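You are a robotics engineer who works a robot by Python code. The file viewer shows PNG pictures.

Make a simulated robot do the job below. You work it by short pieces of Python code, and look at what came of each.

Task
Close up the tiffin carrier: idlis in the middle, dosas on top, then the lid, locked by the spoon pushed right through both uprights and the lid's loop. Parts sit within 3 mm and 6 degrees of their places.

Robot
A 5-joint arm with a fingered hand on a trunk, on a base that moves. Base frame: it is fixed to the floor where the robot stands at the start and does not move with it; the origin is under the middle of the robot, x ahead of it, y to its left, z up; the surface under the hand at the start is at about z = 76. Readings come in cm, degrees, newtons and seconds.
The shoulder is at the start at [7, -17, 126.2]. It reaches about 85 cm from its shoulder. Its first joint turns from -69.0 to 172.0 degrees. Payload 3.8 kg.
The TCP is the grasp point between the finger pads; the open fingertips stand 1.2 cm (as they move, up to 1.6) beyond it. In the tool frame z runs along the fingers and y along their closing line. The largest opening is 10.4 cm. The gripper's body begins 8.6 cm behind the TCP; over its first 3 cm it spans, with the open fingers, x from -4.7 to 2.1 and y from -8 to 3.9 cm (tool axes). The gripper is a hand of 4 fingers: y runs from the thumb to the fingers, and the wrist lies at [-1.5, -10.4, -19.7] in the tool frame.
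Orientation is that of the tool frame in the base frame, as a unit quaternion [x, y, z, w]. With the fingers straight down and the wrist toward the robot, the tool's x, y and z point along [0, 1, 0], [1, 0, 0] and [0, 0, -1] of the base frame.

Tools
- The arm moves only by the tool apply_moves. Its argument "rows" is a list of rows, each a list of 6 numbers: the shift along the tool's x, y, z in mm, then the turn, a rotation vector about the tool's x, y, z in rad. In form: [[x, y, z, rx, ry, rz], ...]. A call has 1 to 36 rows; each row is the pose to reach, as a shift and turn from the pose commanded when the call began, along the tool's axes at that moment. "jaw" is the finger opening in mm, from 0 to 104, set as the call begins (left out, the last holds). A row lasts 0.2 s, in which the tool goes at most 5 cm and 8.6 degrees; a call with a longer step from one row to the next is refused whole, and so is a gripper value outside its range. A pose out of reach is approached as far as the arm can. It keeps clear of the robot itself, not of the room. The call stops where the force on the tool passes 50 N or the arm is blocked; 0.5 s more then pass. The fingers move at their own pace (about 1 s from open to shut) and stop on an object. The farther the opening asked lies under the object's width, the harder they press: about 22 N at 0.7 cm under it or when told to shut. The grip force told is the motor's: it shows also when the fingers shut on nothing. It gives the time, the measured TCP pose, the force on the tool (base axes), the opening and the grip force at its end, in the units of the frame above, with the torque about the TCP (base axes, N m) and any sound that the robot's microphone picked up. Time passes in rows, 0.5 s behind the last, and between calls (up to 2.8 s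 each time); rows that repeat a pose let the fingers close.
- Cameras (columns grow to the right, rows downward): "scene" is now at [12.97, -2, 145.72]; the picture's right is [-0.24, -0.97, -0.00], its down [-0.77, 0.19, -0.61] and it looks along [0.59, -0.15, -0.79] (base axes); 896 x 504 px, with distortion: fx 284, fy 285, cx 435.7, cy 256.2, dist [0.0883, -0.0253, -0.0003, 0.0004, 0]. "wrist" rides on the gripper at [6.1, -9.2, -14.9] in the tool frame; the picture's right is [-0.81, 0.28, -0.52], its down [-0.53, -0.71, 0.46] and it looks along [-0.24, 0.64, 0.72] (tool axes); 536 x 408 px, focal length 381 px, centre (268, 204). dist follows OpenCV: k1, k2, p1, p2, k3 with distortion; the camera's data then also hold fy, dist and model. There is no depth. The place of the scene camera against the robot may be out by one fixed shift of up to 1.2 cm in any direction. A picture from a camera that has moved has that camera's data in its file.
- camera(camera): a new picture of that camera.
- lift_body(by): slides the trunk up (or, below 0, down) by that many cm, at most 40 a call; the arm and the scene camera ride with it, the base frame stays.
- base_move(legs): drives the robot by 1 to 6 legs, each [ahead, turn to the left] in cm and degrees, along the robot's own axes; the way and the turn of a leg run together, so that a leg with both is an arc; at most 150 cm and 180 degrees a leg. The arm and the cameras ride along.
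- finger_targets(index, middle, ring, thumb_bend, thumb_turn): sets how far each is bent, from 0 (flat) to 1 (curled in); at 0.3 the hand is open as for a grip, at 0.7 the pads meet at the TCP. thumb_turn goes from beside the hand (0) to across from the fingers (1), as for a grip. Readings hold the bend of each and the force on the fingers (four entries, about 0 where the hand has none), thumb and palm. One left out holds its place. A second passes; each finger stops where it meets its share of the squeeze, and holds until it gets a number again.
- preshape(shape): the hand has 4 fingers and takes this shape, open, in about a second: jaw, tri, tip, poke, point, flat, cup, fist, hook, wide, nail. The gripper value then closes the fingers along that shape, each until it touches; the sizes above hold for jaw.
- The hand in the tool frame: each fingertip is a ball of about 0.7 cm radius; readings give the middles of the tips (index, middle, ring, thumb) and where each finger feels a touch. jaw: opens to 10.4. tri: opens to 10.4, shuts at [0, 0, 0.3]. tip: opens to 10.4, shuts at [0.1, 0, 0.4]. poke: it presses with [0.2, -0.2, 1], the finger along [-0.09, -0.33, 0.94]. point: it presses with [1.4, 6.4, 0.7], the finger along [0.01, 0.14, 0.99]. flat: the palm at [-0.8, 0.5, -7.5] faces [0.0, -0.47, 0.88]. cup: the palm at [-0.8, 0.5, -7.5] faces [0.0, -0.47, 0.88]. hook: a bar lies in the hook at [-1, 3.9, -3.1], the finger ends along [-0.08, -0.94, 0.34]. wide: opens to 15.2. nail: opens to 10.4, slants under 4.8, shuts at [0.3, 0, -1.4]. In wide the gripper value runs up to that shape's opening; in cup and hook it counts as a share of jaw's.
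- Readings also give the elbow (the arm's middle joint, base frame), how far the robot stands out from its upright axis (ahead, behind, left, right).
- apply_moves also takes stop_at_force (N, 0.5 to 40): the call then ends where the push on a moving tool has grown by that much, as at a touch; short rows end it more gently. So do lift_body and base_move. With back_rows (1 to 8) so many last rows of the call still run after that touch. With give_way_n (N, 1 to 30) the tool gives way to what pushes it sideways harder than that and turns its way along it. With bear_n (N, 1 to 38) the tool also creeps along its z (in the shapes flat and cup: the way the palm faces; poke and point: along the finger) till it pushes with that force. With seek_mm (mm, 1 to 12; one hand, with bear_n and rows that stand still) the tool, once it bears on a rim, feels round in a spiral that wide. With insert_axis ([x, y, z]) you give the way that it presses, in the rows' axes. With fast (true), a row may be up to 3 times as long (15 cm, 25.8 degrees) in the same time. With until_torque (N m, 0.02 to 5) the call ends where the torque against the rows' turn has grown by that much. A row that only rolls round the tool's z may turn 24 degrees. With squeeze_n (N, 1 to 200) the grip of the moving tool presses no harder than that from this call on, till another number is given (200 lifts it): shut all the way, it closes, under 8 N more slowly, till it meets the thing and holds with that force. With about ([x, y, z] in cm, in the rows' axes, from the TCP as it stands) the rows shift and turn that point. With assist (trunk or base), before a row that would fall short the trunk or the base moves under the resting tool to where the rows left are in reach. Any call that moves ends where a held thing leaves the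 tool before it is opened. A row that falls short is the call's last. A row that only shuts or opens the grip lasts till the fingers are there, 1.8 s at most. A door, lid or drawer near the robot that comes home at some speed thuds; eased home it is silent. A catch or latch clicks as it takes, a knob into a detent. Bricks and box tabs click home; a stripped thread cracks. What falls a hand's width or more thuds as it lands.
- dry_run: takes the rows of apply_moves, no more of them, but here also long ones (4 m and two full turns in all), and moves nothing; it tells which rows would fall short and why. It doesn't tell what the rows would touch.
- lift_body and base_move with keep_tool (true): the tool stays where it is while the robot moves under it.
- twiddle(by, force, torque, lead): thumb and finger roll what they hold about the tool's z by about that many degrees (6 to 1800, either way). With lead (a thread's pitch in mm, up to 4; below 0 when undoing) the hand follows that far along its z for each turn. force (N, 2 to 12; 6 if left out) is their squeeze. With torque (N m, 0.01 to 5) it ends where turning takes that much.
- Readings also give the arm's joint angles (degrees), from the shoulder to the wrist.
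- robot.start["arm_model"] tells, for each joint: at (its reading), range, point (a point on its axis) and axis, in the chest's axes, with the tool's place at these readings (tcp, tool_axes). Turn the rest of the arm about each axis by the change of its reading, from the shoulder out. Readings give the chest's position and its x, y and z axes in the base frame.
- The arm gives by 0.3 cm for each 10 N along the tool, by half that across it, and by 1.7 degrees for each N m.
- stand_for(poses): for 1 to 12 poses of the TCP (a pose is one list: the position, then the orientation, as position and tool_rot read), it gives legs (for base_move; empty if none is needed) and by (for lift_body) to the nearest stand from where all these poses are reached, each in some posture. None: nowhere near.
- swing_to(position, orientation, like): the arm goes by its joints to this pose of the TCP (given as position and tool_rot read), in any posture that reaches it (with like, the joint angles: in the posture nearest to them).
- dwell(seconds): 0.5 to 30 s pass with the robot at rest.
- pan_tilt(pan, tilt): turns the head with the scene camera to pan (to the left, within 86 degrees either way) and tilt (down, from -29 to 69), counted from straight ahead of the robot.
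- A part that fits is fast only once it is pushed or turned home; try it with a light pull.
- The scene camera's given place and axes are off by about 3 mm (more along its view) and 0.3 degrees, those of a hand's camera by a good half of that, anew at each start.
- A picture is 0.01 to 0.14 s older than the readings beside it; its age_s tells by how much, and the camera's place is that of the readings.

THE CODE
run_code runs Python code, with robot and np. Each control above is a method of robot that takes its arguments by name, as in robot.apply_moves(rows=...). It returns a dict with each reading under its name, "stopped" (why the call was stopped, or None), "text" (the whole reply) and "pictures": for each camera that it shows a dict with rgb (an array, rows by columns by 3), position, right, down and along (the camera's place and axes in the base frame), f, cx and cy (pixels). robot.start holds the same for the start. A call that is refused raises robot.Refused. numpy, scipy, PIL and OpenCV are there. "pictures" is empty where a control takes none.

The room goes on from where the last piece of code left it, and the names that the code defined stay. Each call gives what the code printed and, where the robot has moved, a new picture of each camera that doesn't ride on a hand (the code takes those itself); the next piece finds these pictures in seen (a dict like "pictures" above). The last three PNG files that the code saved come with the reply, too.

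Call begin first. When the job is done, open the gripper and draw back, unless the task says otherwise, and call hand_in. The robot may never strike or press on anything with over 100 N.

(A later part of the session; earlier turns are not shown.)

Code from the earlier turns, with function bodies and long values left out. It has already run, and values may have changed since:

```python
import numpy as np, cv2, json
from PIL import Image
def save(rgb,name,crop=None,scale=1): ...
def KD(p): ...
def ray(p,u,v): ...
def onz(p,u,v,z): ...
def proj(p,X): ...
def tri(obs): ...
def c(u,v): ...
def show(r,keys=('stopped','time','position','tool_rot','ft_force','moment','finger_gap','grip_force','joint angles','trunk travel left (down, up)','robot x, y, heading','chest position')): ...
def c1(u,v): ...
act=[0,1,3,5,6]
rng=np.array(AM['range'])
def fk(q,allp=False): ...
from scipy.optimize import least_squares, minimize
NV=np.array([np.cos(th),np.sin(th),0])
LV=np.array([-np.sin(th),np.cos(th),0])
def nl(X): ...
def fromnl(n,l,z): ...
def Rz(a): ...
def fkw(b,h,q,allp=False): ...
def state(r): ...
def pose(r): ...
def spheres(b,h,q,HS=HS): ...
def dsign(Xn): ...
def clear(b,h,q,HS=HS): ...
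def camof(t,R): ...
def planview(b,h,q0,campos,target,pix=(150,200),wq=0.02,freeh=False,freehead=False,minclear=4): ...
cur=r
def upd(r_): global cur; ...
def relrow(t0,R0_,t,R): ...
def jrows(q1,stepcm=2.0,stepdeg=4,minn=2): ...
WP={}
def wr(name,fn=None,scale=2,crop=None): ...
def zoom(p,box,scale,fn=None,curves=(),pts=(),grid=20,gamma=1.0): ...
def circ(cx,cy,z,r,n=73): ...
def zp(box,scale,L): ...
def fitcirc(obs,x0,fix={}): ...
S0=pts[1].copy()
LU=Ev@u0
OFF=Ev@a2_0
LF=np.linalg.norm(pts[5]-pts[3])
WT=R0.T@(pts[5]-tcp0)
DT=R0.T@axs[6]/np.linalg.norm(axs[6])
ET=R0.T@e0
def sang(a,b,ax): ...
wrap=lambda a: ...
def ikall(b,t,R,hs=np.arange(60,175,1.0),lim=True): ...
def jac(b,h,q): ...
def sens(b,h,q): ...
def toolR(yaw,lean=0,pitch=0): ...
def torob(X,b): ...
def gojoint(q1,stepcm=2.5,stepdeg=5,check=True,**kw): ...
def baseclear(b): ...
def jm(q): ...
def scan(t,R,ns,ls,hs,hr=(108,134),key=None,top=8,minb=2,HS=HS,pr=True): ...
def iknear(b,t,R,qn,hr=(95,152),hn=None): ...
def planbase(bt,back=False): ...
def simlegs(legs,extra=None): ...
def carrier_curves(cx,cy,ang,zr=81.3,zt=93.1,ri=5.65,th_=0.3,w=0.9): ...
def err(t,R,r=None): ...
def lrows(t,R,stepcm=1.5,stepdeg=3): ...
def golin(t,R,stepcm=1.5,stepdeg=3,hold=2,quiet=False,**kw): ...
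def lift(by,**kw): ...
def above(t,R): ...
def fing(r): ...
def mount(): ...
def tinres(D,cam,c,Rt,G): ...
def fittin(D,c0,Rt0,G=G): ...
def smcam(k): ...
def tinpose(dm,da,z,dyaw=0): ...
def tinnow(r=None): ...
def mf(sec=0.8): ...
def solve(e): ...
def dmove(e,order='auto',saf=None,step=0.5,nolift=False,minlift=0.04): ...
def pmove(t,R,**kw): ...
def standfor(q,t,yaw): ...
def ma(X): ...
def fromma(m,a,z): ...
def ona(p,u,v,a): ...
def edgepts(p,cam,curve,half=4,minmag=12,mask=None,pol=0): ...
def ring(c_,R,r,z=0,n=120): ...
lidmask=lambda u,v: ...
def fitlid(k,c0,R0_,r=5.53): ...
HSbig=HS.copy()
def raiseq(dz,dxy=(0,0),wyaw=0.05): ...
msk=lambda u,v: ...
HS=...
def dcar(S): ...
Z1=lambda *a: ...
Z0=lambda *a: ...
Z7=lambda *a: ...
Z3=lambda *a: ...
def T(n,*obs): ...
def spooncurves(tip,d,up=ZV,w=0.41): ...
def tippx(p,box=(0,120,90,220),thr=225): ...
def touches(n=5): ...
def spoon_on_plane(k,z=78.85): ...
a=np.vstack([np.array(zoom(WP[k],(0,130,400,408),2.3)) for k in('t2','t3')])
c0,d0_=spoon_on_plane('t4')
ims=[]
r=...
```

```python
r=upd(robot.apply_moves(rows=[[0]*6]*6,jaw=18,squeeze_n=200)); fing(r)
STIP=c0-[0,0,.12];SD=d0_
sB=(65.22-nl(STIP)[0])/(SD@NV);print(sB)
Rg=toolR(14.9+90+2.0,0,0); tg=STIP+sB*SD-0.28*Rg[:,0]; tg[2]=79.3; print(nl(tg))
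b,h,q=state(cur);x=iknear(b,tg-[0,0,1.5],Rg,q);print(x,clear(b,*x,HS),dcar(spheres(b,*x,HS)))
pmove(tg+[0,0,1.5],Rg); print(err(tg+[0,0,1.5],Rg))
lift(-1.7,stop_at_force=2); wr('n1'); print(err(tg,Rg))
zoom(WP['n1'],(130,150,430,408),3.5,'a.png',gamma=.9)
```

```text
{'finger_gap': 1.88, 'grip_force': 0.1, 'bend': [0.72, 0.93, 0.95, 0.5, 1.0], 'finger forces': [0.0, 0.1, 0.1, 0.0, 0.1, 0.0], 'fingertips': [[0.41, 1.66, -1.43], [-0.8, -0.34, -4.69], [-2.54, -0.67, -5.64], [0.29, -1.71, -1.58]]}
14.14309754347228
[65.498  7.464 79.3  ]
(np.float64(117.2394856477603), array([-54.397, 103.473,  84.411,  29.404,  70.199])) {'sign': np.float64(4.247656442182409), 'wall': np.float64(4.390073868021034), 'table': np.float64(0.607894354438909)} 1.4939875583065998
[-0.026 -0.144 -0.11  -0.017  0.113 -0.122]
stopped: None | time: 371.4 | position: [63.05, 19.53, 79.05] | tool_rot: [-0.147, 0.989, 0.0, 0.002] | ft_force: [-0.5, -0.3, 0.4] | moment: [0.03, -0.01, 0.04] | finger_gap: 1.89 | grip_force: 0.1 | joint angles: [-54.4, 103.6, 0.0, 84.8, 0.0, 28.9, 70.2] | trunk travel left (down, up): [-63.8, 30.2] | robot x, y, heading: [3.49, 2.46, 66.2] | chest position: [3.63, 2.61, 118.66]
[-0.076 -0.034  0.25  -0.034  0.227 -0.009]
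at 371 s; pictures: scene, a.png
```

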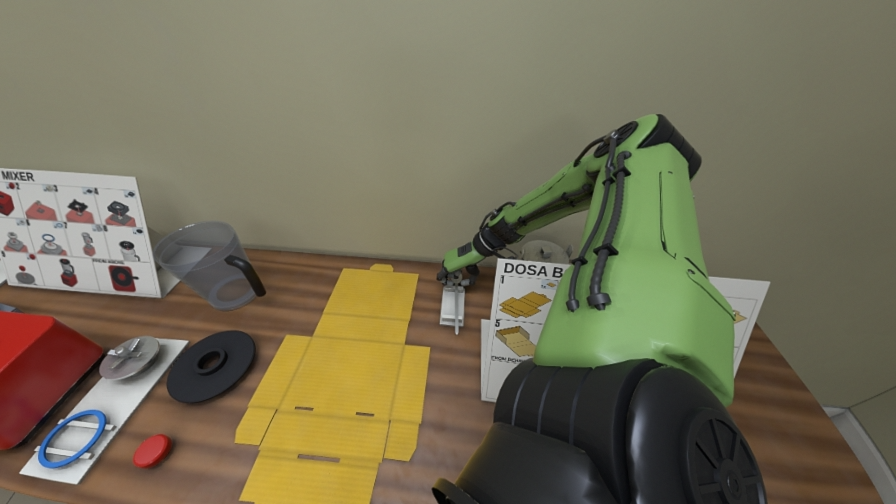

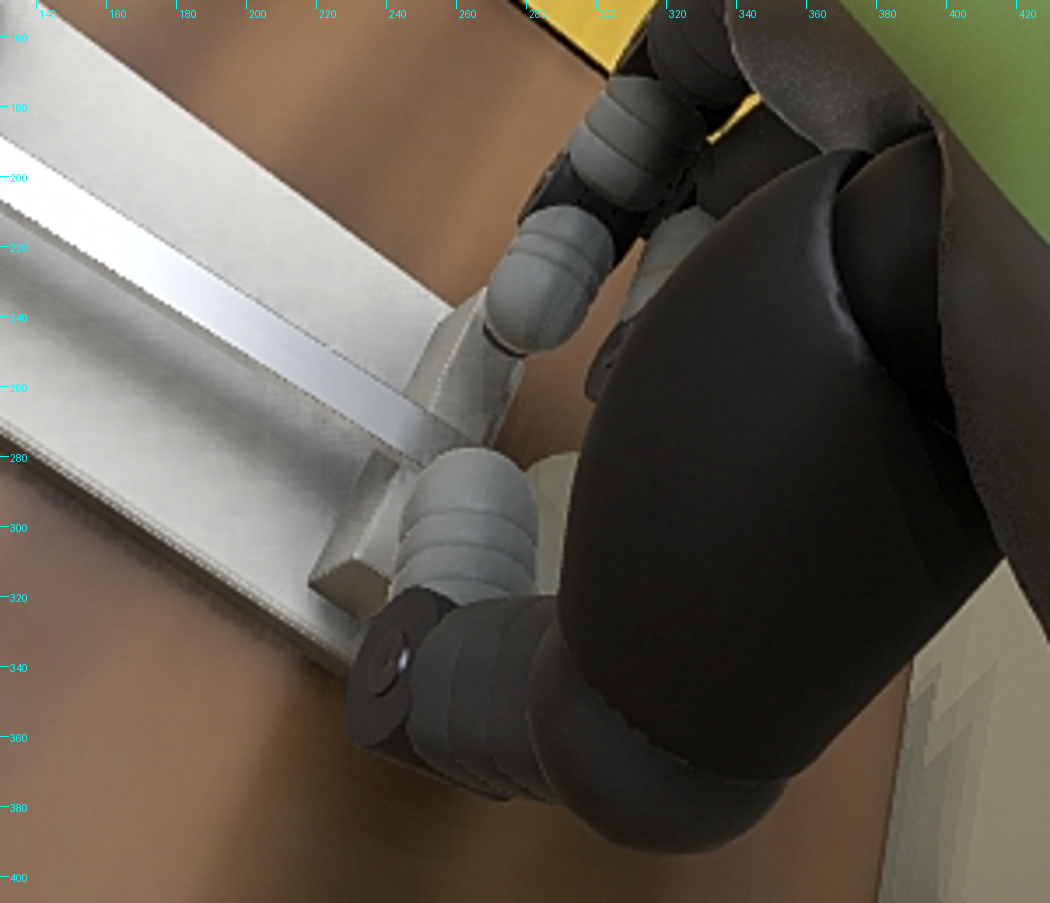

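```python
r=lift(-0.8,stop_at_force=1.5)
for i in range(10):
    if r.get('touch') : break
    r=upd(robot.lift_body(by=-0.1)); print(r['position'],r['trunk travel left (down, up)'],r['finger forces'],r.get('touch'))
print(touches(4),mf(),cur['finger forces'],cur['fingertips'])
wr('n2');zoom(WP['n2'],(130,150,430,408),3.5,'a.png',gamma=.9)
```

```text
stopped: None | time: 372.4 | position: [62.91, 19.53, 78.42] | tool_rot: [-0.147, 0.989, 0.0, 0.001] | ft_force: [-0.4, 0.0, -0.3] | moment: [0.0, -0.01, -0.02] | finger_gap: 1.89 | grip_force: 0.1 | joint angles: [-54.4, 103.5, 0.0, 84.6, 0.0, 29.1, 70.1] | trunk travel left (down, up): [-63.0, 31.0] | robot x, y, heading: [3.49, 2.46, 66.2] | chest position: [3.62, 2.61, 117.93]
[62.95, 19.56, 78.24] [-62.9, 31.1] [0.1, 0.0, 0.0, 0.0, 0.0, 0.0] None
[63.06, 19.5, 78.02] [-62.8, 31.2] [0.0, 0.0, 0.1, 0.1, 0.1, 0.0] None
[63.07, 19.52, 78.05] [-62.7, 31.3] [0.0, 0.0, 0.0, 0.0, 0.0, 0.1] None
[63.06, 19.44, 77.92] [-62.6, 31.4] [0.0, 0.0, 0.1, 0.0, 0.0, 0.0] None
[63.03, 19.53, 77.89] [-62.5, 31.5] [0.0, 0.0, 0.0, 0.1, 0.0, 0.1] None
[63.01, 19.56, 77.89] [-62.4, 31.6] [0.1, 0.1, 0.1, 0.0, 0.0, 0.1] None
[62.98, 19.52, 77.75] [-62.3, 31.7] [0.6, 0.0, 0.0, 0.1, 0.0, 0.0] [[0.31, 1.68, -0.66], None, None, None]
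[[ 0.318  1.515 -0.705]
 [   nan    nan    nan]
 [   nan    nan    nan]
 [   nan    nan    nan]] [ 0.1  -0.28  1.53] [1.2, 0.0, 0.1, 0.0, 0.0, 0.0] [[0.41, 1.66, -1.43], [-0.8, -0.34, -4.69], [-2.54, -0.67, -5.64], [0.29, -1.71, -1.58]]
at 380 s; pictures: scene, a.png
```

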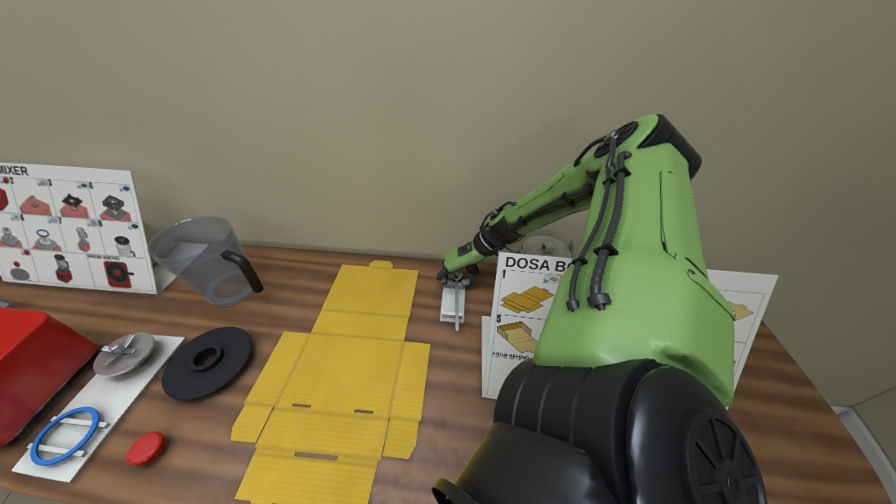

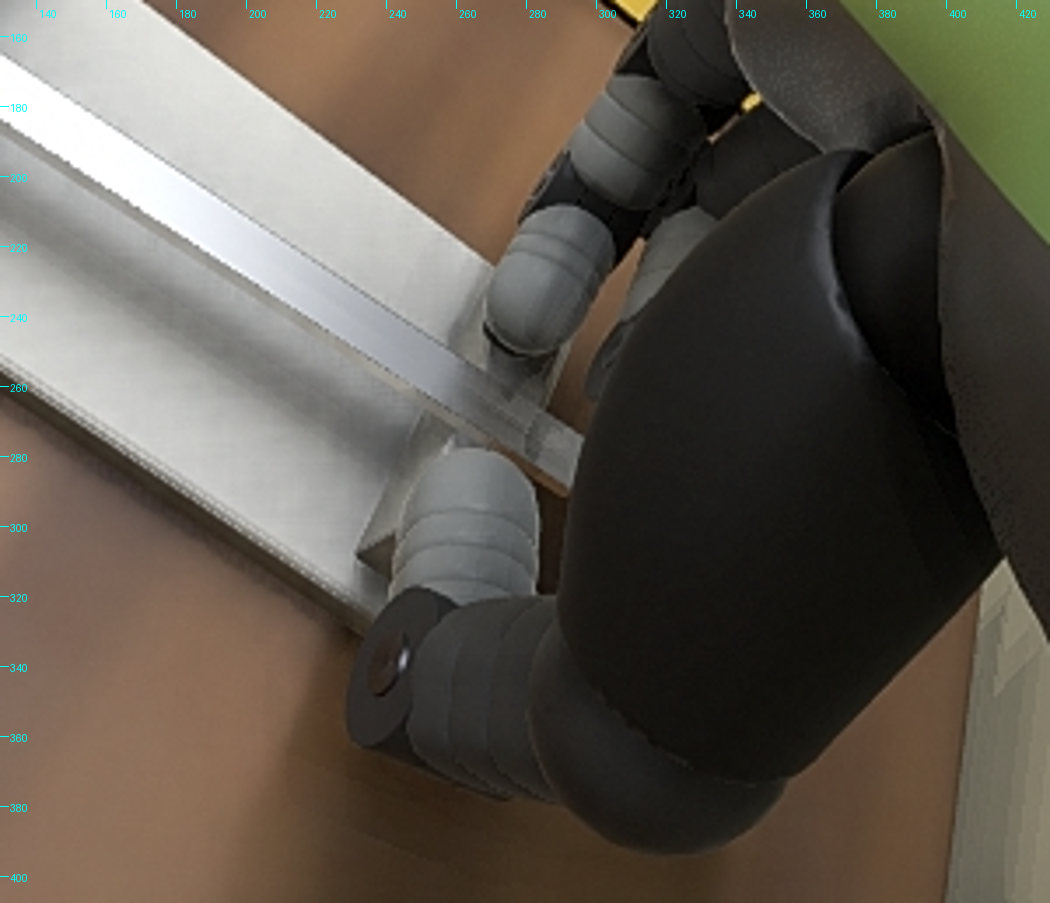

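```python
r=upd(robot.lift_body(by=-0.06)); print(r['position'],r['finger forces'],r.get('touch'))
r=upd(robot.apply_moves(rows=[[0]*6]*9,jaw=0,squeeze_n=5)); show(r); fing(r)
print(touches(3)); wr('n3')
lift(0.7); wr('n4'); fing(cur)
for i in range(3):
    f_=mf(2); wr('n5'); print(cur['time'],f_,cur.get('touch'),cur['finger forces'])
a=np.vstack([np.array(zoom(WP[k],(0,60,430,380),1.6)) for k in('n3','n4','n5')]); Image.fromarray(a).save('a.png')
```

```text
[63.0, 19.51, 77.74] [2.9, 0.0, 0.1, 0.1, 0.0, 0.0] [[0.34, 1.67, -0.73], None, None, None]
stopped: None | time: 382.5 | position: [62.99, 19.48, 77.74] | tool_rot: [-0.147, 0.989, 0.0, 0.002] | ft_force: [-0.5, 0.3, 3.4] | moment: [0.02, 0.0, -0.04] | finger_gap: 0.43 | grip_force: 5.3 | joint angles: [-54.4, 103.6, 0.0, 84.6, 0.0, 29.1, 70.2] | trunk travel left (down, up): [-62.2, 31.8] | robot x, y, heading: [3.49, 2.46, 66.2] | chest position: [3.48, 2.52, 117.11]
{'finger_gap': 0.43, 'grip_force': 5.3, 'bend': [0.75, 1.0, 1.0, 0.5, 1.0], 'finger forces': [5.8, 0.1, 0.0, 0.1, 4.6, 0.0], 'fingertips': [[0.39, 0.73, -1.36], [-0.84, -0.18, -5.69], [-2.45, -0.53, -6.31], [0.27, -1.18, -1.49]], 'touch': [[0.08, 0.37, -0.89], None, None, [0.0, -0.65, -0.91]]}
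[[ 0.083  0.273 -0.89 ]
 [   nan    nan    nan]
 [   nan    nan    nan]
 [ 0.01  -0.56  -0.917]]
stopped: None | time: 384.7 | position: [63.04, 19.42, 78.23] | tool_rot: [-0.148, 0.989, 0.0, 0.0] | ft_force: [0.3, 0.0, -0.8] | moment: [0.02, 0.01, -0.03] | finger_gap: 0.36 | grip_force: 4.9 | joint angles: [-54.3, 103.6, 0.0, 84.5, 0.0, 29.4, 70.2] | trunk travel left (down, up): [-62.9, 31.1] | robot x, y, heading: [3.49, 2.46, 66.2] | chest position: [3.67, 2.5, 117.51]
{'finger_gap': 0.36, 'grip_force': 4.9, 'bend': [0.75, 1.0, 1.0, 0.5, 1.0], 'finger forces': [3.3, 0.1, 0.0, 0.0, 3.4, 0.0], 'fingertips': [[0.39, 0.73, -1.36], [-0.84, -0.18, -5.69], [-2.51, -0.49, -6.38], [0.27, -1.18, -1.49]], 'touch': [[-0.03, 0.28, -0.82], None, None, [-0.03, -0.55, -0.78]]}
386.7 [ 0.    0.07 -0.23] [[0.08, 0.14, -0.77], None, None, [-0.09, -0.62, -0.86]] [3.5, 0.0, 0.1, 0.0, 3.2, 0.1]
388.7 [ 0.    0.04 -0.26] [[0.03, 0.21, -0.76], None, None, [-0.1, -0.55, -0.83]] [3.4, 0.0, 0.0, 0.0, 3.3, 0.0]
390.7 [-0.03  0.03 -0.18] [[0.0, 0.18, -0.72], None, None, [0.04, -0.62, -0.76]] [3.7, 0.0, 0.0, 0.1, 3.9, 0.0]
at 391 s; pictures: scene, a.png
```

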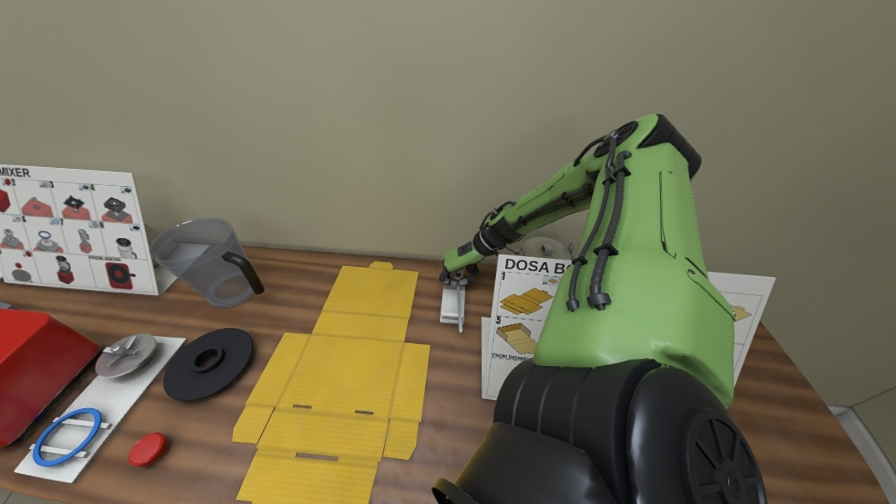

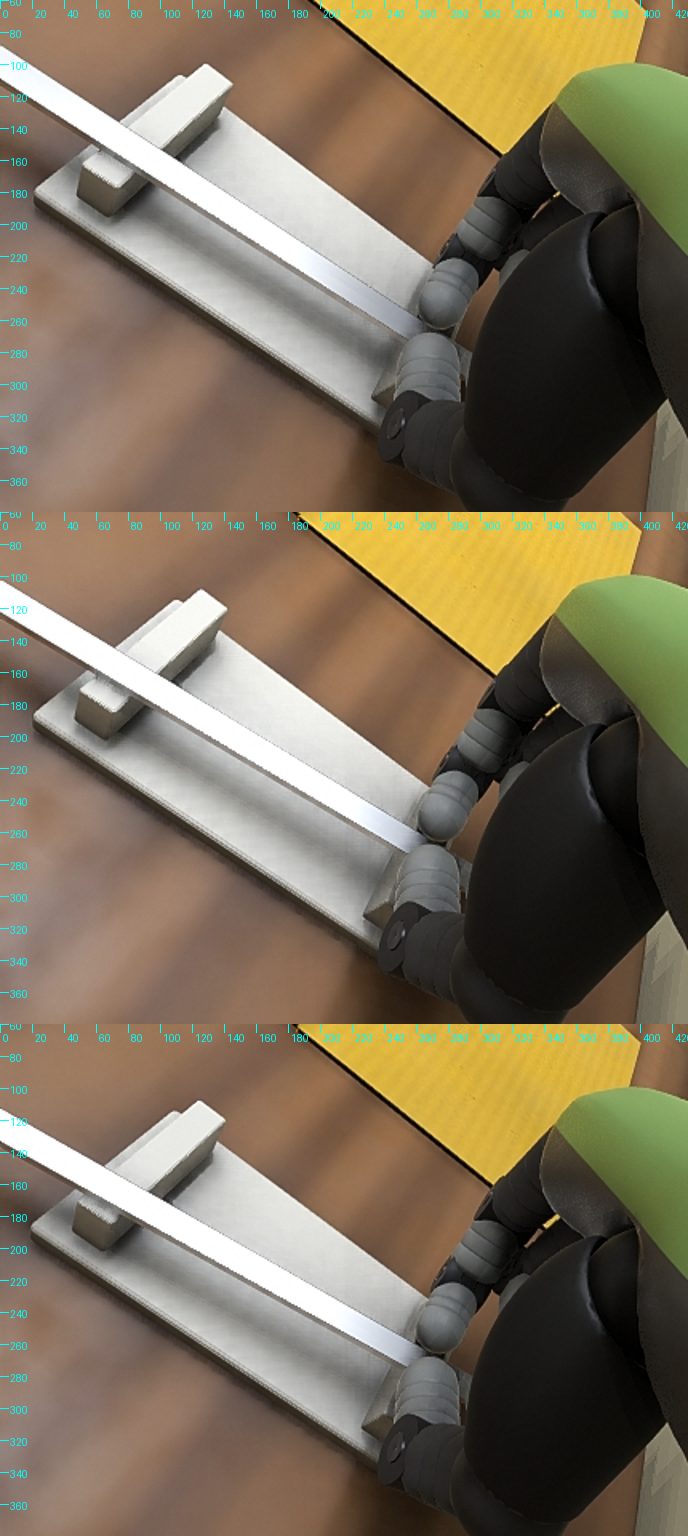

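```python
fing(cur)
r=upd(robot.lift_body(by=-0.5)); fing(r); print(r['position'])
wr('n6')
dmove(np.r_[0.6*LV,0,0,-5],nolift=True,saf=4); fing(cur); print(cur['position'])
r=upd(robot.apply_moves(rows=[[0]*6]*5,jaw=20,squeeze_n=200)); fing(r)
lift(5); wr('n7','a.png')
```

```text
{'finger_gap': 0.36, 'grip_force': 4.8, 'bend': [0.75, 1.0, 1.0, 0.5, 1.0], 'finger forces': [3.7, 0.0, 0.0, 0.1, 3.9, 0.0], 'fingertips': [[0.39, 0.73, -1.36], [-0.84, -0.18, -5.69], [-2.5, -0.37, -6.45], [0.27, -1.18, -1.49]], 'touch': [[0.0, 0.18, -0.72], None, None, [0.04, -0.62, -0.76]]}
{'finger_gap': 0.36, 'grip_force': 5.6, 'bend': [0.75, 1.0, 1.0, 0.5, 1.0], 'finger forces': [3.9, 0.1, 0.0, 0.0, 4.2, 0.0], 'fingertips': [[0.39, 0.73, -1.36], [-0.84, -0.18, -5.69], [-2.5, -0.37, -6.45], [0.27, -1.18, -1.49]], 'touch': [[0.01, 0.26, -0.82], None, None, [0.06, -0.67, -0.76]]}
[63.2, 19.49, 77.76]
ARM STOP stopped in row 4: the force on the tool changed by as much as was asked; the commanded pose now lies on the row's line, as far along as the tool got
{'finger_gap': 0.37, 'grip_force': 5.1, 'bend': [0.75, 1.0, 1.0, 0.5, 1.0], 'finger forces': [4.4, 0.1, 0.0, 0.0, 4.5, 0.1], 'fingertips': [[0.39, 0.73, -1.36], [-0.84, -0.18, -5.69], [-2.5, -0.37, -6.45], [0.27, -1.18, -1.49]], 'touch': [[0.03, 0.21, -0.75], None, None, [-0.02, -0.58, -0.79]]}
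[62.85, 19.92, 77.63]
{'finger_gap': 2.11, 'grip_force': 0.1, 'bend': [0.72, 0.93, 0.95, 0.5, 1.0], 'finger forces': [0.1, 0.0, 0.0, 0.0, 0.0, 0.0], 'fingertips': [[0.3, 1.67, -1.43], [-0.92, -0.28, -4.73], [-2.51, -0.66, -5.49], [0.2, -1.82, -1.49]]}
stopped: None | time: 395.9 | position: [63.01, 19.95, 82.6] | tool_rot: [-0.114, 0.993, -0.001, -0.002] | ft_force: [0.2, -0.4, -0.2] | moment: [0.0, 0.01, -0.01] | finger_gap: 2.11 | grip_force: 0.1 | joint angles: [-53.9, 103.3, 0.0, 86.1, 0.0, 25.7, 73.2] | trunk travel left (down, up): [-67.5, 26.5] | robot x, y, heading: [3.49, 2.46, 66.2] | chest position: [3.59, 2.55, 122.18]
at 396 s; pictures: scene, a.png
```

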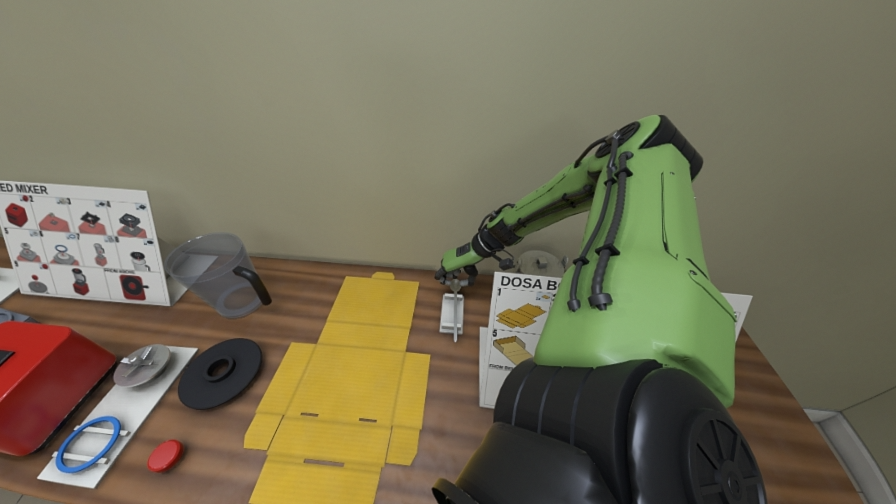

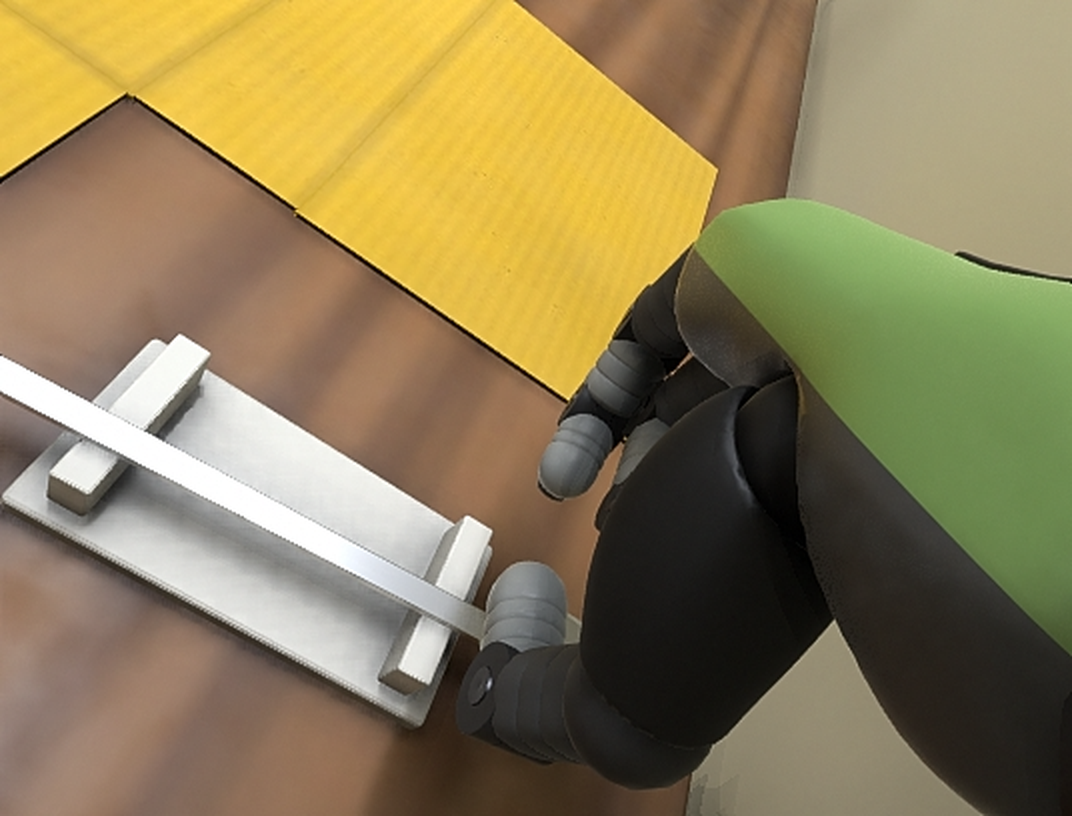

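```python
r=upd(robot.preshape(shape='jaw'))
FP={};ims=[]
for v in (0.5,0.6,0.7,0.75,0.8,0.85,0.9,1.0):
    r=upd(robot.finger_targets(index=v,middle=v,ring=v,thumb_bend=0.3,thumb_turn=1.0)); FP[v]=r['fingertips']; print(v,r['fingertips'],r['bend'])
    if v in(0.7,0.75,0.8,0.85): ims.append(np.array(zoom(wr('f'),(220,130,400,330),3,gamma=.7)))
r=upd(robot.finger_targets(index=.3,middle=.3,ring=.3))
for v in (0.5,0.6,0.7,0.75,0.8,0.85,0.9,1.0):
    r=upd(robot.finger_targets(thumb_bend=v)); print('thumb',v,r['fingertips'][3],r['bend'])
    if v in(0.7,0.8,0.9,1.0): ims.append(np.array(zoom(wr('f'),(220,170,400,370),3,gamma=.6)))
Image.fromarray(np.vstack([np.hstack(ims[:4]),np.hstack(ims[4:])])).resize((1620,900)).save('a.png')
r=upd(robot.finger_targets(thumb_bend=.3))
```

```text
0.5 [[0.56, 3.82, 0.6], [-1.05, 3.29, 0.43], [-2.78, 3.35, 0.0], [0.02, -5.94, 0.29]] [0.45, 0.5, 0.5, 0.33, 0.97]
0.6 [[0.64, 2.02, 0.24], [-1.05, 1.95, 0.34], [-2.85, 2.14, 0.07], [0.02, -5.94, 0.29]] [0.6, 0.6, 0.6, 0.33, 0.97]
0.7 [[0.65, 0.7, 0.44], [-1.07, 0.66, 0.41], [-2.68, 0.76, 0.02], [0.02, -5.94, 0.29]] [0.69, 0.7, 0.69, 0.34, 0.98]
0.75 [[0.48, -0.2, -0.29], [-1.02, -0.27, -0.55], [-2.62, -0.28, -0.78], [0.02, -5.94, 0.29]] [0.74, 0.75, 0.75, 0.33, 0.98]
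0.8 [[0.48, -1.18, -1.22], [-1.01, -1.08, -1.63], [-2.53, -0.98, -1.95], [0.02, -5.94, 0.29]] [0.8, 0.8, 0.8, 0.3, 0.98]
0.85 [[0.38, -1.59, -2.59], [-0.92, -1.29, -2.69], [-2.41, -1.59, -3.25], [0.02, -5.94, 0.29]] [0.85, 0.85, 0.85, 0.33, 0.99]
0.9 [[0.39, -1.58, -3.74], [-0.94, -1.43, -3.9], [-2.44, -1.69, -4.28], [0.02, -5.94, 0.29]] [0.9, 0.9, 0.9, 0.33, 0.99]
1.0 [[0.41, -1.14, -5.08], [-0.94, -1.13, -5.41], [-2.36, -1.44, -5.96], [0.02, -5.94, 0.29]] [0.96, 0.98, 0.98, 0.33, 0.99]
thumb 0.5 [0.01, -3.39, 0.32] [0.72, 0.5, 0.58, 0.55, 1.0]
thumb 0.6 [-0.03, -2.15, 0.36] [0.56, 0.34, 0.41, 0.6, 1.0]
thumb 0.7 [-0.06, -0.81, 0.32] [0.41, 0.3, 0.3, 0.72, 1.0]
thumb 0.75 [0.15, 0.09, -0.12] [0.32, 0.3, 0.3, 0.77, 1.0]
thumb 0.8 [0.45, 1.04, -0.49] [0.3, 0.3, 0.3, 0.81, 1.0]
thumb 0.85 [0.84, 1.43, -0.76] [0.3, 0.3, 0.3, 0.96, 0.79]
thumb 0.9 [1.65, 1.8, -1.09] [0.3, 0.3, 0.3, 1.0, 0.68]
thumb 1.0 [2.81, 2.54, -1.81] [0.3, 0.3, 0.3, 0.97, 0.49]
at 418 s; pictures: scene, a.png
```

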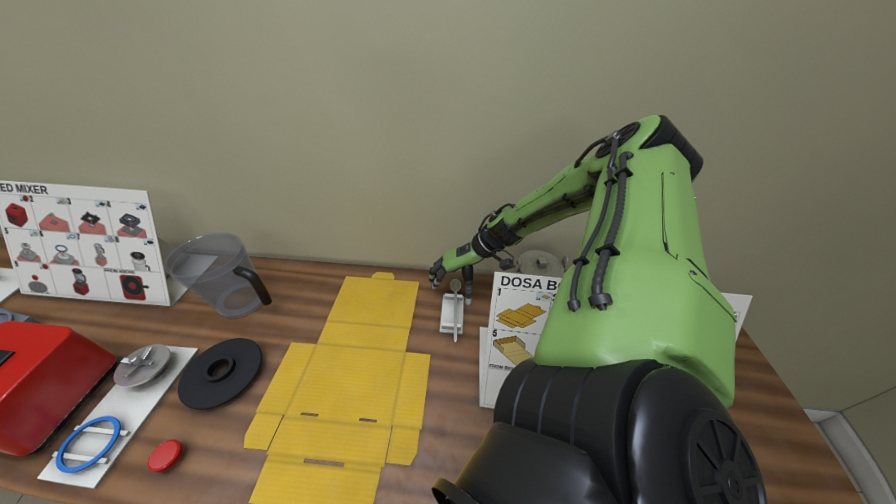

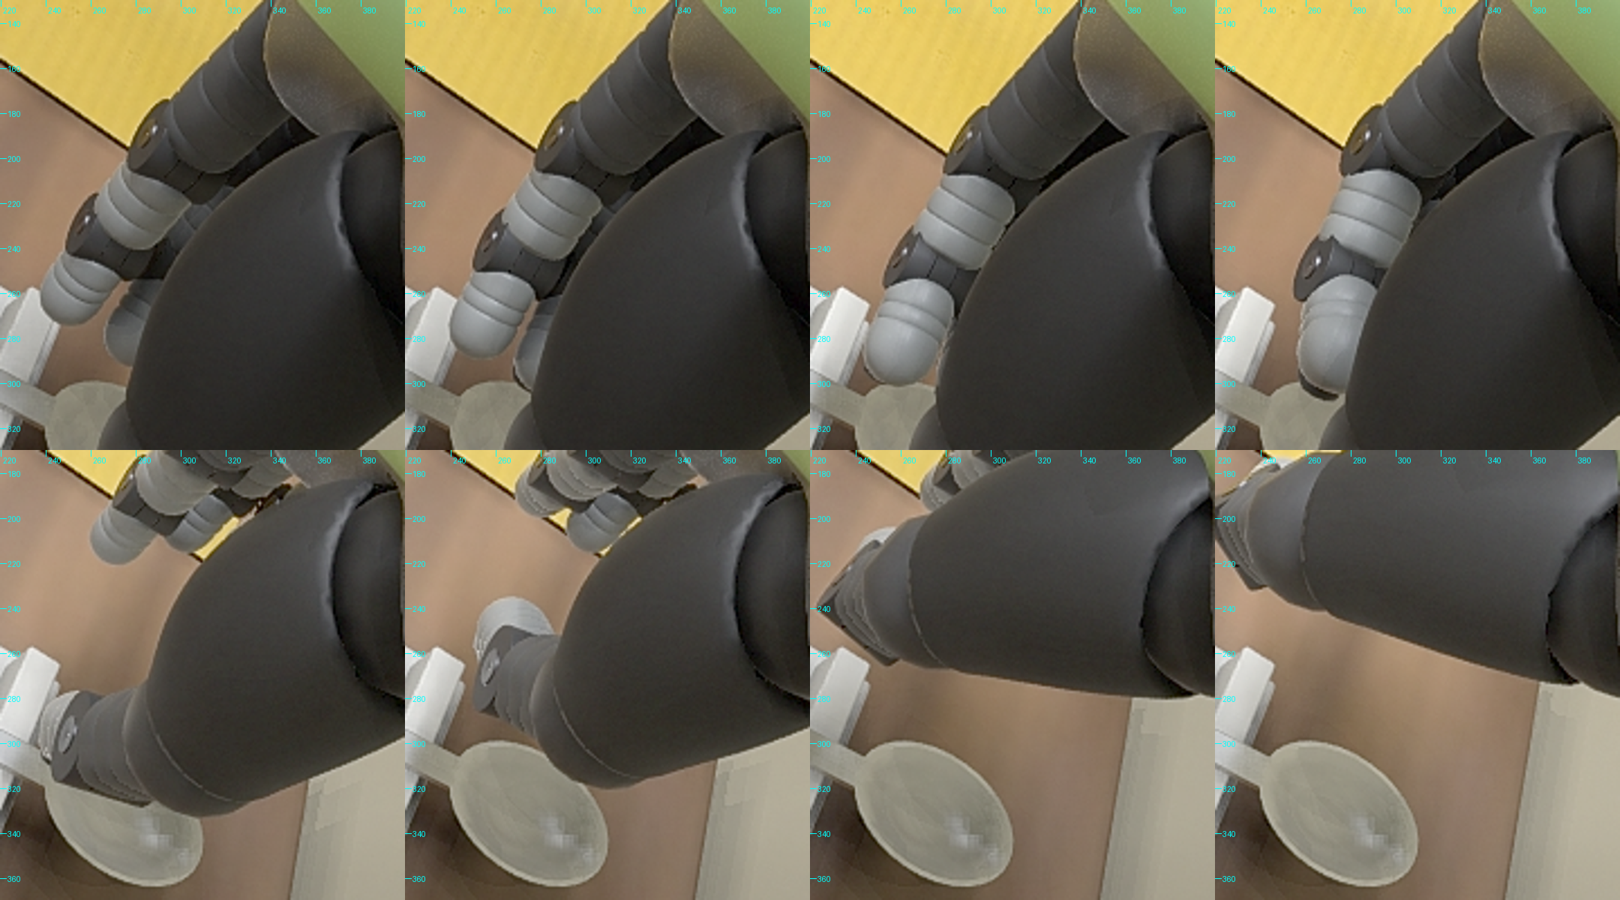

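```python
def ell(cx,cy,z,ang,A,B,n=90):
    t=np.linspace(0,2*np.pi,n);return np.array([cx,cy,z])+np.stack([A*np.cos(t),B*np.sin(t),0*t],1)@Rz(ang).T
def fitell(obs,x0,free):
    x0=np.array(x0,float)
    def f(y):
        x=x0.copy();x[free]=y;res=[]
        for cm,E_ in obs:
            X=(np.array([onz(cm,u,v,x[2]) for u,v in E_])-x[:3])@Rz(x[3]);res+=list((np.hypot(X[:,0]/x[4],X[:,1]/x[5])-1)*2)
        return np.array(res)
    o=least_squares(f,x0[free],loss='soft_l1',f_scale=.02);x=x0.copy();x[free]=o.x;return x,np.sqrt(np.mean(o.fun**2))
x=np.r_[fromnl(68.8,8.35,78.9),11.7,2.4,1.6]
for it,half in enumerate((4,2.5)):
    obs=[(smcam(k),edgepts(WP[k],smcam(k),ell(*x)[np.r_[0:38,52:90]],half,minmag=8)) for k in('q7','v3','e4','q9','s0','e6')]
    x,e=fitell(obs,x,[0,1,2,3,4,5]);print(nl(x[:3]),x[3:],e)
BOWL0=x.copy()
xb=x.copy();xb[:3]=fromnl(68.8,8.1,x[2]);xb[3]=14
for half in (14,5,2.5):
    E_=edgepts(WP['f'],smcam('f'),ell(*xb)[np.r_[0:38,52:90]],half,minmag=8);xb,e=fitell([(smcam('f'),E_)],xb,[0,1,3]);print(nl(xb[:3]),xb[3],e)
pp=smcam('f');zoom(pp,(200,270,330,380),7,'a.png',curves=[ell(*xb)],gamma=.8)
```

```text
[68.778  8.447 78.767] [10.719  2.384  1.64 ] 0.09921321562810953
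[68.811  8.525 78.696] [10.531  2.386  1.648] 0.08023936855777437
[68.89   7.847 78.696] 14.670308606499752 0.020631468333173596
[68.891  7.85  78.696] 14.59183326042637 0.020644541468820405
[68.889  7.85  78.696] 14.550953936239454 0.02064801145908441
at 418 s; pictures: a.png
```

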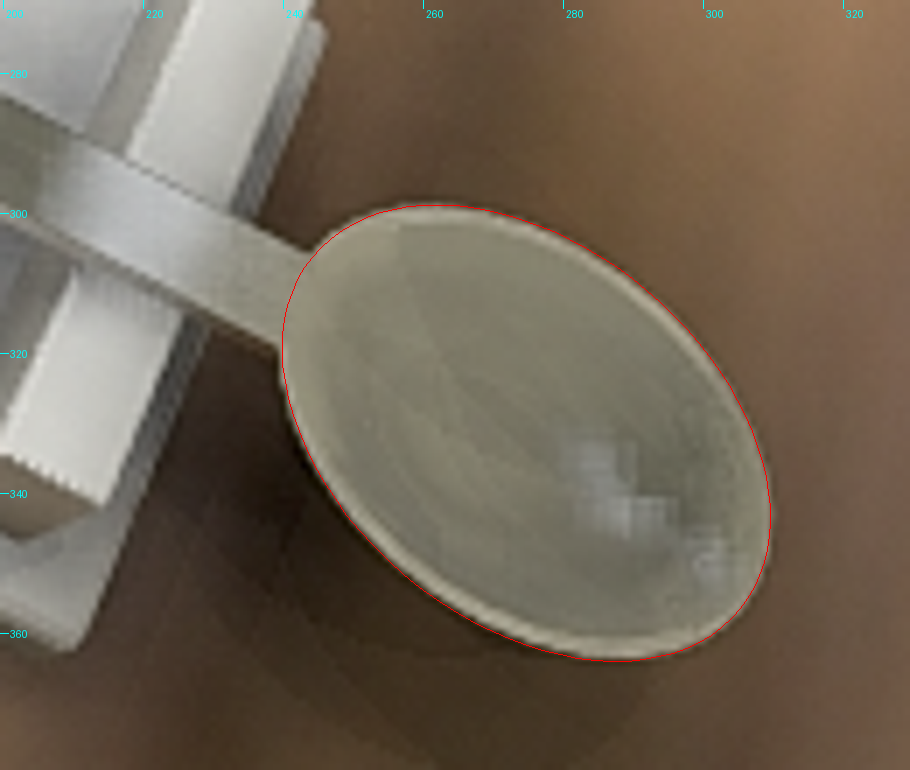

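```python
import time
p=wr('s_now','w.png')
ps=robot.camera(camera='scene')['pictures']['scene']; save(ps['rgb'],'s.png',None,1.5)
show(cur); print(cur.keys()); print(cur['text'])
print(HS, HSbig, xb)
```

```text
stopped: None | time: 418.3 | position: [62.99, 19.92, 82.6] | tool_rot: [-0.114, 0.993, -0.001, -0.002] | ft_force: [0.7, 0.0, -0.5] | moment: [0.03, -0.03, -0.01] | finger_gap: 9.3 | grip_force: 0.1 | joint angles: [-53.9, 103.2, 0.0, 86.1, 0.0, 25.7, 73.2] | trunk travel left (down, up): [-67.5, 26.5] | robot x, y, heading: [3.49, 2.46, 66.2] | chest position: [3.57, 2.55, 122.18]
dict_keys(['stopped', 'text', 'time', 'position', 'tool_rot', 'ft_force', 'mean force', 'moment', 'finger_gap', 'grip_force', 'shape', 'bend', 'finger forces', 'fingertips', 'joint angles', 'elbow', 'trunk travel left (down, up)', 'robot x, y, heading', 'stands out', 'chest position', 'chest axes', 'head pan, tilt', 'pictures'])
time: 418.3
position: [62.99, 19.92, 82.6]
tool_rot: [-0.114, 0.993, -0.001, -0.002]
ft_force: [0.7, 0.0, -0.5]
mean force: [-0.04, -0.02, 0.2]
moment: [0.03, -0.03, -0.01]
finger_gap: 9.3
grip_force: 0.1
shape: fingers
bend: [0.3, 0.3, 0.3, 0.33, 0.57]
finger forces: [0.0, 0.0, 0.0, 0.0, 0.0, 0.1]
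fingertips: [[0.65, 5.91, 0.39], [-1.13, 5.91, 0.36], [-2.71, 5.92, 0.02], [5.64, -3.69, -0.61]]
joint angles: [-53.9, 103.2, 0.0, 86.1, 0.0, 25.7, 73.2]
elbow: [55.33, -3.77, 124.27]
trunk travel left (down, up): [-67.5, 26.5]
robot x, y, heading: [3.49, 2.46, 66.2]
stands out: [47.6, 27.2, 30.9, 60.2]
chest position: [3.57, 2.55, 122.18]
chest axes: [[0.4045, 0.9145, 0.0], [-0.9145, 0.4045, 0.0003], [0.0003, -0.0001, 1.0]]
head pan, tilt: [-48.0, 45.0]
[[  0.9   1.3   0.4   0.8]
 [ -0.9   1.3   0.4   0.8]
 [  0.9   2.6  -3.    1.1]
 [ -1.    2.6  -3.    1.1]
 [  0.6   3.   -6.5   1.1]
 [ -3.    3.   -6.5   1.1]
 [  0.   -1.3   0.3   0.8]
 [  0.   -3.   -2.    1.1]
 [  0.   -4.2  -7.    1.9]
 [ -1.3   1.   -9.5   3. ]
 [ -1.   -4.5 -11.    3.5]
 [ -1.5  -7.  -15.    3.8]
 [ -1.5 -10.4 -19.7   4.3]
 [  6.2  -9.2 -14.9   2.3]] [[  0.6   5.9   0.3   0.9]
 [ -2.9   5.9   0.    0.9]
 [  0.6   6.2  -3.    1.3]
 [ -3.    6.2  -3.    1.3]
 [  0.6   4.5  -6.    1.5]
 [ -3.    4.5  -6.    1.5]
 [  0.   -6.    0.2   1. ]
 [  0.   -5.6  -3.5   1.3]
 [  0.   -5.   -7.    1.9]
 [ -1.3   1.   -9.5   3. ]
 [ -1.   -4.5 -11.    3.5]
 [ -1.5  -7.  -15.    3.8]
 [ -1.5 -10.4 -19.7   4.3]
 [  6.1  -9.2 -14.9   2.5]] [66.234 20.504 78.696 14.551  2.386  1.648]
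at 418 s; pictures: w.png, s.png
```

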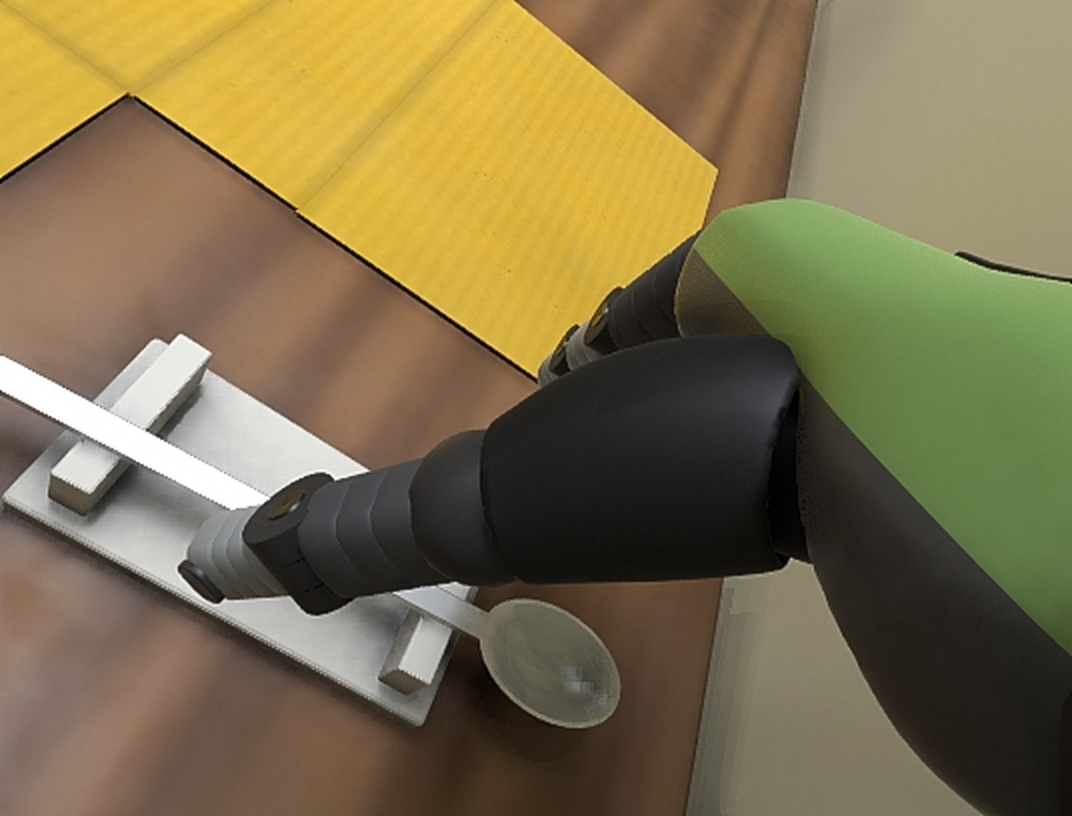

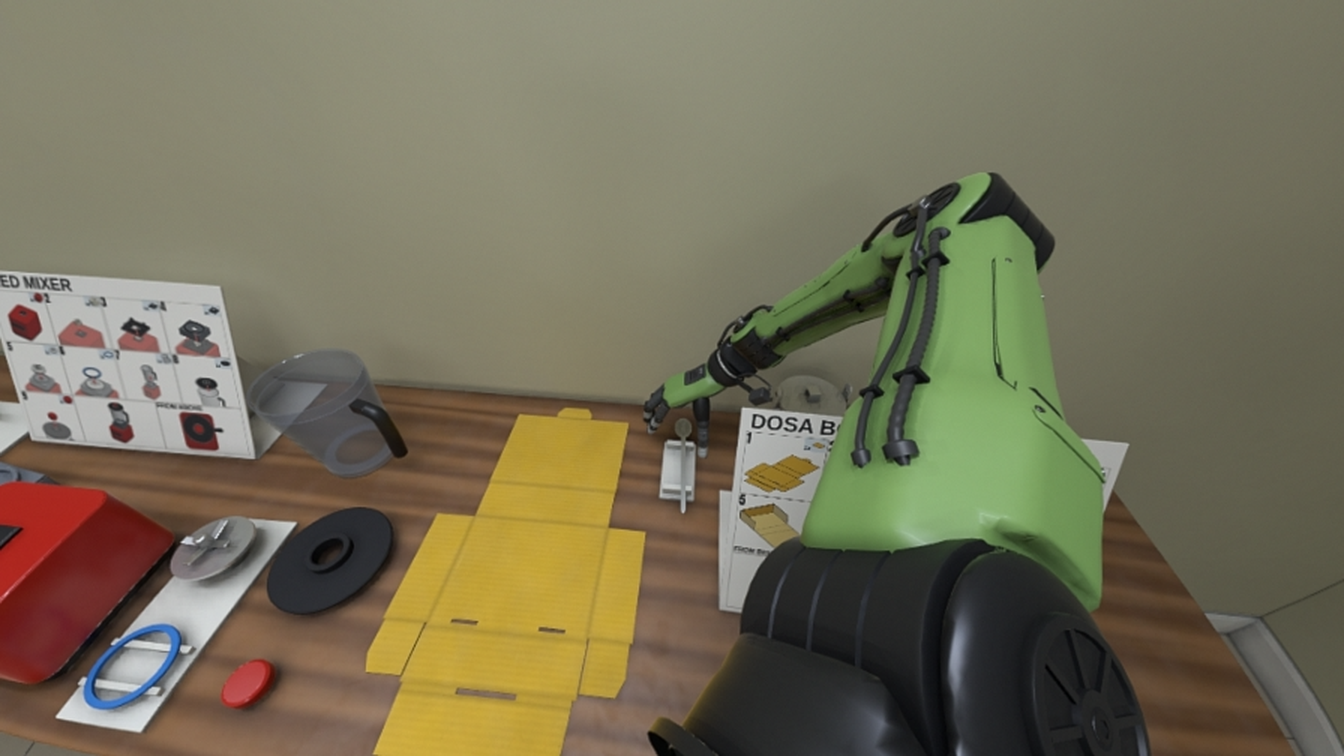

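```python
print(rng[act], S0, LU,LF,OFF, WT, DT, ET)
t0_=time.time()
HSc=HS.copy()
tA=fromnl(63.0,7.45,78.7)
for nm,yaw in (('A right',-75.5),('B left',104.5)):
    print(nm)
    B_=scan(tA,toolR(yaw,0,60),range(-16,17,4),range(-60,61,8),range(-120,181,15),hr=(70,148),HS=HSc,top=10)
print(time.time()-t0_)
```

```text
[[ -66.  170.]
 [ -23.  147.]
 [   2.  144.]
 [-115.  115.]
 [-172.  172.]] [  6.99 -16.92   0.01] 33.95779255375276 28.501977124403137 -2.967022337827095 [ -1.493 -10.438 -19.721] [-0.     0.602  0.799] [ 0.514  0.685 -0.516]
A right
66
    sign=2.7 wall=5.0 bc=2.2 n=8 l=-12 hd=60 h=111.7 q=[-56. 136. 108.   5. -83.] sh=[ 0.1 -1.   1.  -0.4 -0.2 -0. ] sj=2.1 jm=10.0
    sign=1.6 wall=5.0 bc=6.2 n=4 l=-12 hd=60 h=110.7 q=[-56. 136. 100.  14. -84.] sh=[-0.2 -1.   1.  -0.5 -0.3 -0.1] sj=2.1 jm=10.0
    sign=3.1 wall=5.0 bc=2.2 n=8 l=-4 hd=60 h=118.1 q=[-63. 122. 106.   3. -98.] sh=[-0.  -0.7  1.  -0.3 -0.1 -0. ] sj=2.0 jm=3.0
    sign=1.3 wall=5.0 bc=2.6 n=4 l=-28 hd=75 h=109.7 q=[-58. 137.  90.  16. -70.] sh=[-0.1 -1.   1.  -0.5 -0.5 -0.2] sj=2.0 jm=8.0
    sign=2.1 wall=5.0 bc=2.6 n=4 l=-20 hd=75 h=116.0 q=[-62. 124.  94.  10. -82.] sh=[-0.1 -0.7  1.  -0.4 -0.2 -0.1] sj=2.0 jm=4.0
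    sign=0.8 wall=5.0 bc=3.6 n=4 l=4 hd=45 h=111.4 q=[-57. 135.  99.  19. -99.] sh=[-0.4 -1.   1.  -0.5 -0.2 -0.1] sj=2.2 jm=9.0
    sign=2.0 wall=5.0 bc=6.2 n=4 l=-4 hd=60 h=117.0 q=[-62. 123.  98.  11. -97.] sh=[-0.2 -0.7  1.  -0.4 -0.2 -0. ] sj=2.1 jm=4.0
    sign=0.3 wall=5.0 bc=10.2 n=0 l=-12 hd=60 h=108.9 q=[-56. 136.  91.  23. -84.] sh=[-0.4 -1.1  1.  -0.5 -0.4 -0.1] sj=2.2 jm=10.0
    sign=-0.5 wall=5.0 bc=5.7 n=0 l=4 hd=45 h=108.4 q=[-56. 137.  91.  29. -97.] sh=[-0.7 -1.1  1.  -0.6 -0.4 -0.1] sj=2.4 jm=10.0
    sign=0.9 wall=5.0 bc=6.6 n=0 l=-20 hd=75 h=114.6 q=[-62. 124.  85.  18. -83.] sh=[-0.3 -0.8  1.  -0.4 -0.3 -0.1] sj=2.1 jm=4.0
B left
21
    sign=9.9 wall=8.8 bc=2.1 n=-4 l=12 hd=60 h=132.2 q=[ 42.  29.  18. -73. -66.] sh=[-1.4 -0.9  1.   0.7 -0.3  0.3] sj=4.8 jm=16.0
    sign=9.4 wall=8.8 bc=5.1 n=-8 l=12 hd=60 h=125.0 q=[ 46.  32.  23. -83. -71.] sh=[-2.1 -1.4  1.   1.1 -0.4  0.4] sj=4.8 jm=21.0
    sign=12.2 wall=8.8 bc=4.1 n=-12 l=20 hd=60 h=119.7 q=[ 54.  41.  13. -79. -81.] sh=[-2.7 -0.8  1.   0.6 -0.8  0.6] sj=4.2 jm=11.0
    sign=6.5 wall=8.8 bc=14.6 n=-8 l=-4 hd=75 h=118.9 q=[ 55.  37.  17. -89. -63.] sh=[-2.6 -2.   1.   1.1 -0.6  0.5] sj=4.5 jm=15.0
    sign=7.8 wall=8.8 bc=10.6 n=-4 l=-4 hd=75 h=127.1 q=[ 52.  33.   7. -76. -59.] sh=[-1.4 -1.   1.   0.4 -0.5  0.4] sj=3.4 jm=5.0
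    sign=9.6 wall=8.8 bc=13.4 n=-12 l=4 hd=75 h=116.3 q=[ 59.  46.   9. -84. -72.] sh=[-2.8 -1.4  1.   0.6 -0.9  0.6] sj=4.6 jm=7.0
    sign=13.5 wall=8.8 bc=4.1 n=-12 l=20 hd=105 h=80.7 q=[  67.  108.   21. -111. -107.] sh=[ 2.6  0.2  1.   0.2  0.9 -0.5] sj=5.2 jm=4.0
    sign=2.3 wall=8.8 bc=2.6 n=4 l=-12 hd=75 h=130.3 q=[ 42.  23.  28. -88. -47.] sh=[-0.9 -1.8  1.   1.3  0.5 -0. ] sj=5.3 jm=26.0
    sign=13.5 wall=8.8 bc=5.1 n=-16 l=28 hd=75 h=92.6 q=[  67.   75.   25. -104. -102.] sh=[ 4.8  0.6  1.  -0.2  1.6 -1. ] sj=9.0 jm=11.0
    sign=13.5 wall=8.8 bc=7.7 n=-16 l=20 hd=90 h=90.0 q=[  67.   87.   20. -104. -100.] sh=[ 4.8  0.7  1.  -0.1  1.6 -1. ] sj=9.2 jm=11.0
7.026032447814941
at 418 s; pictures: none, as the robot has not moved
```

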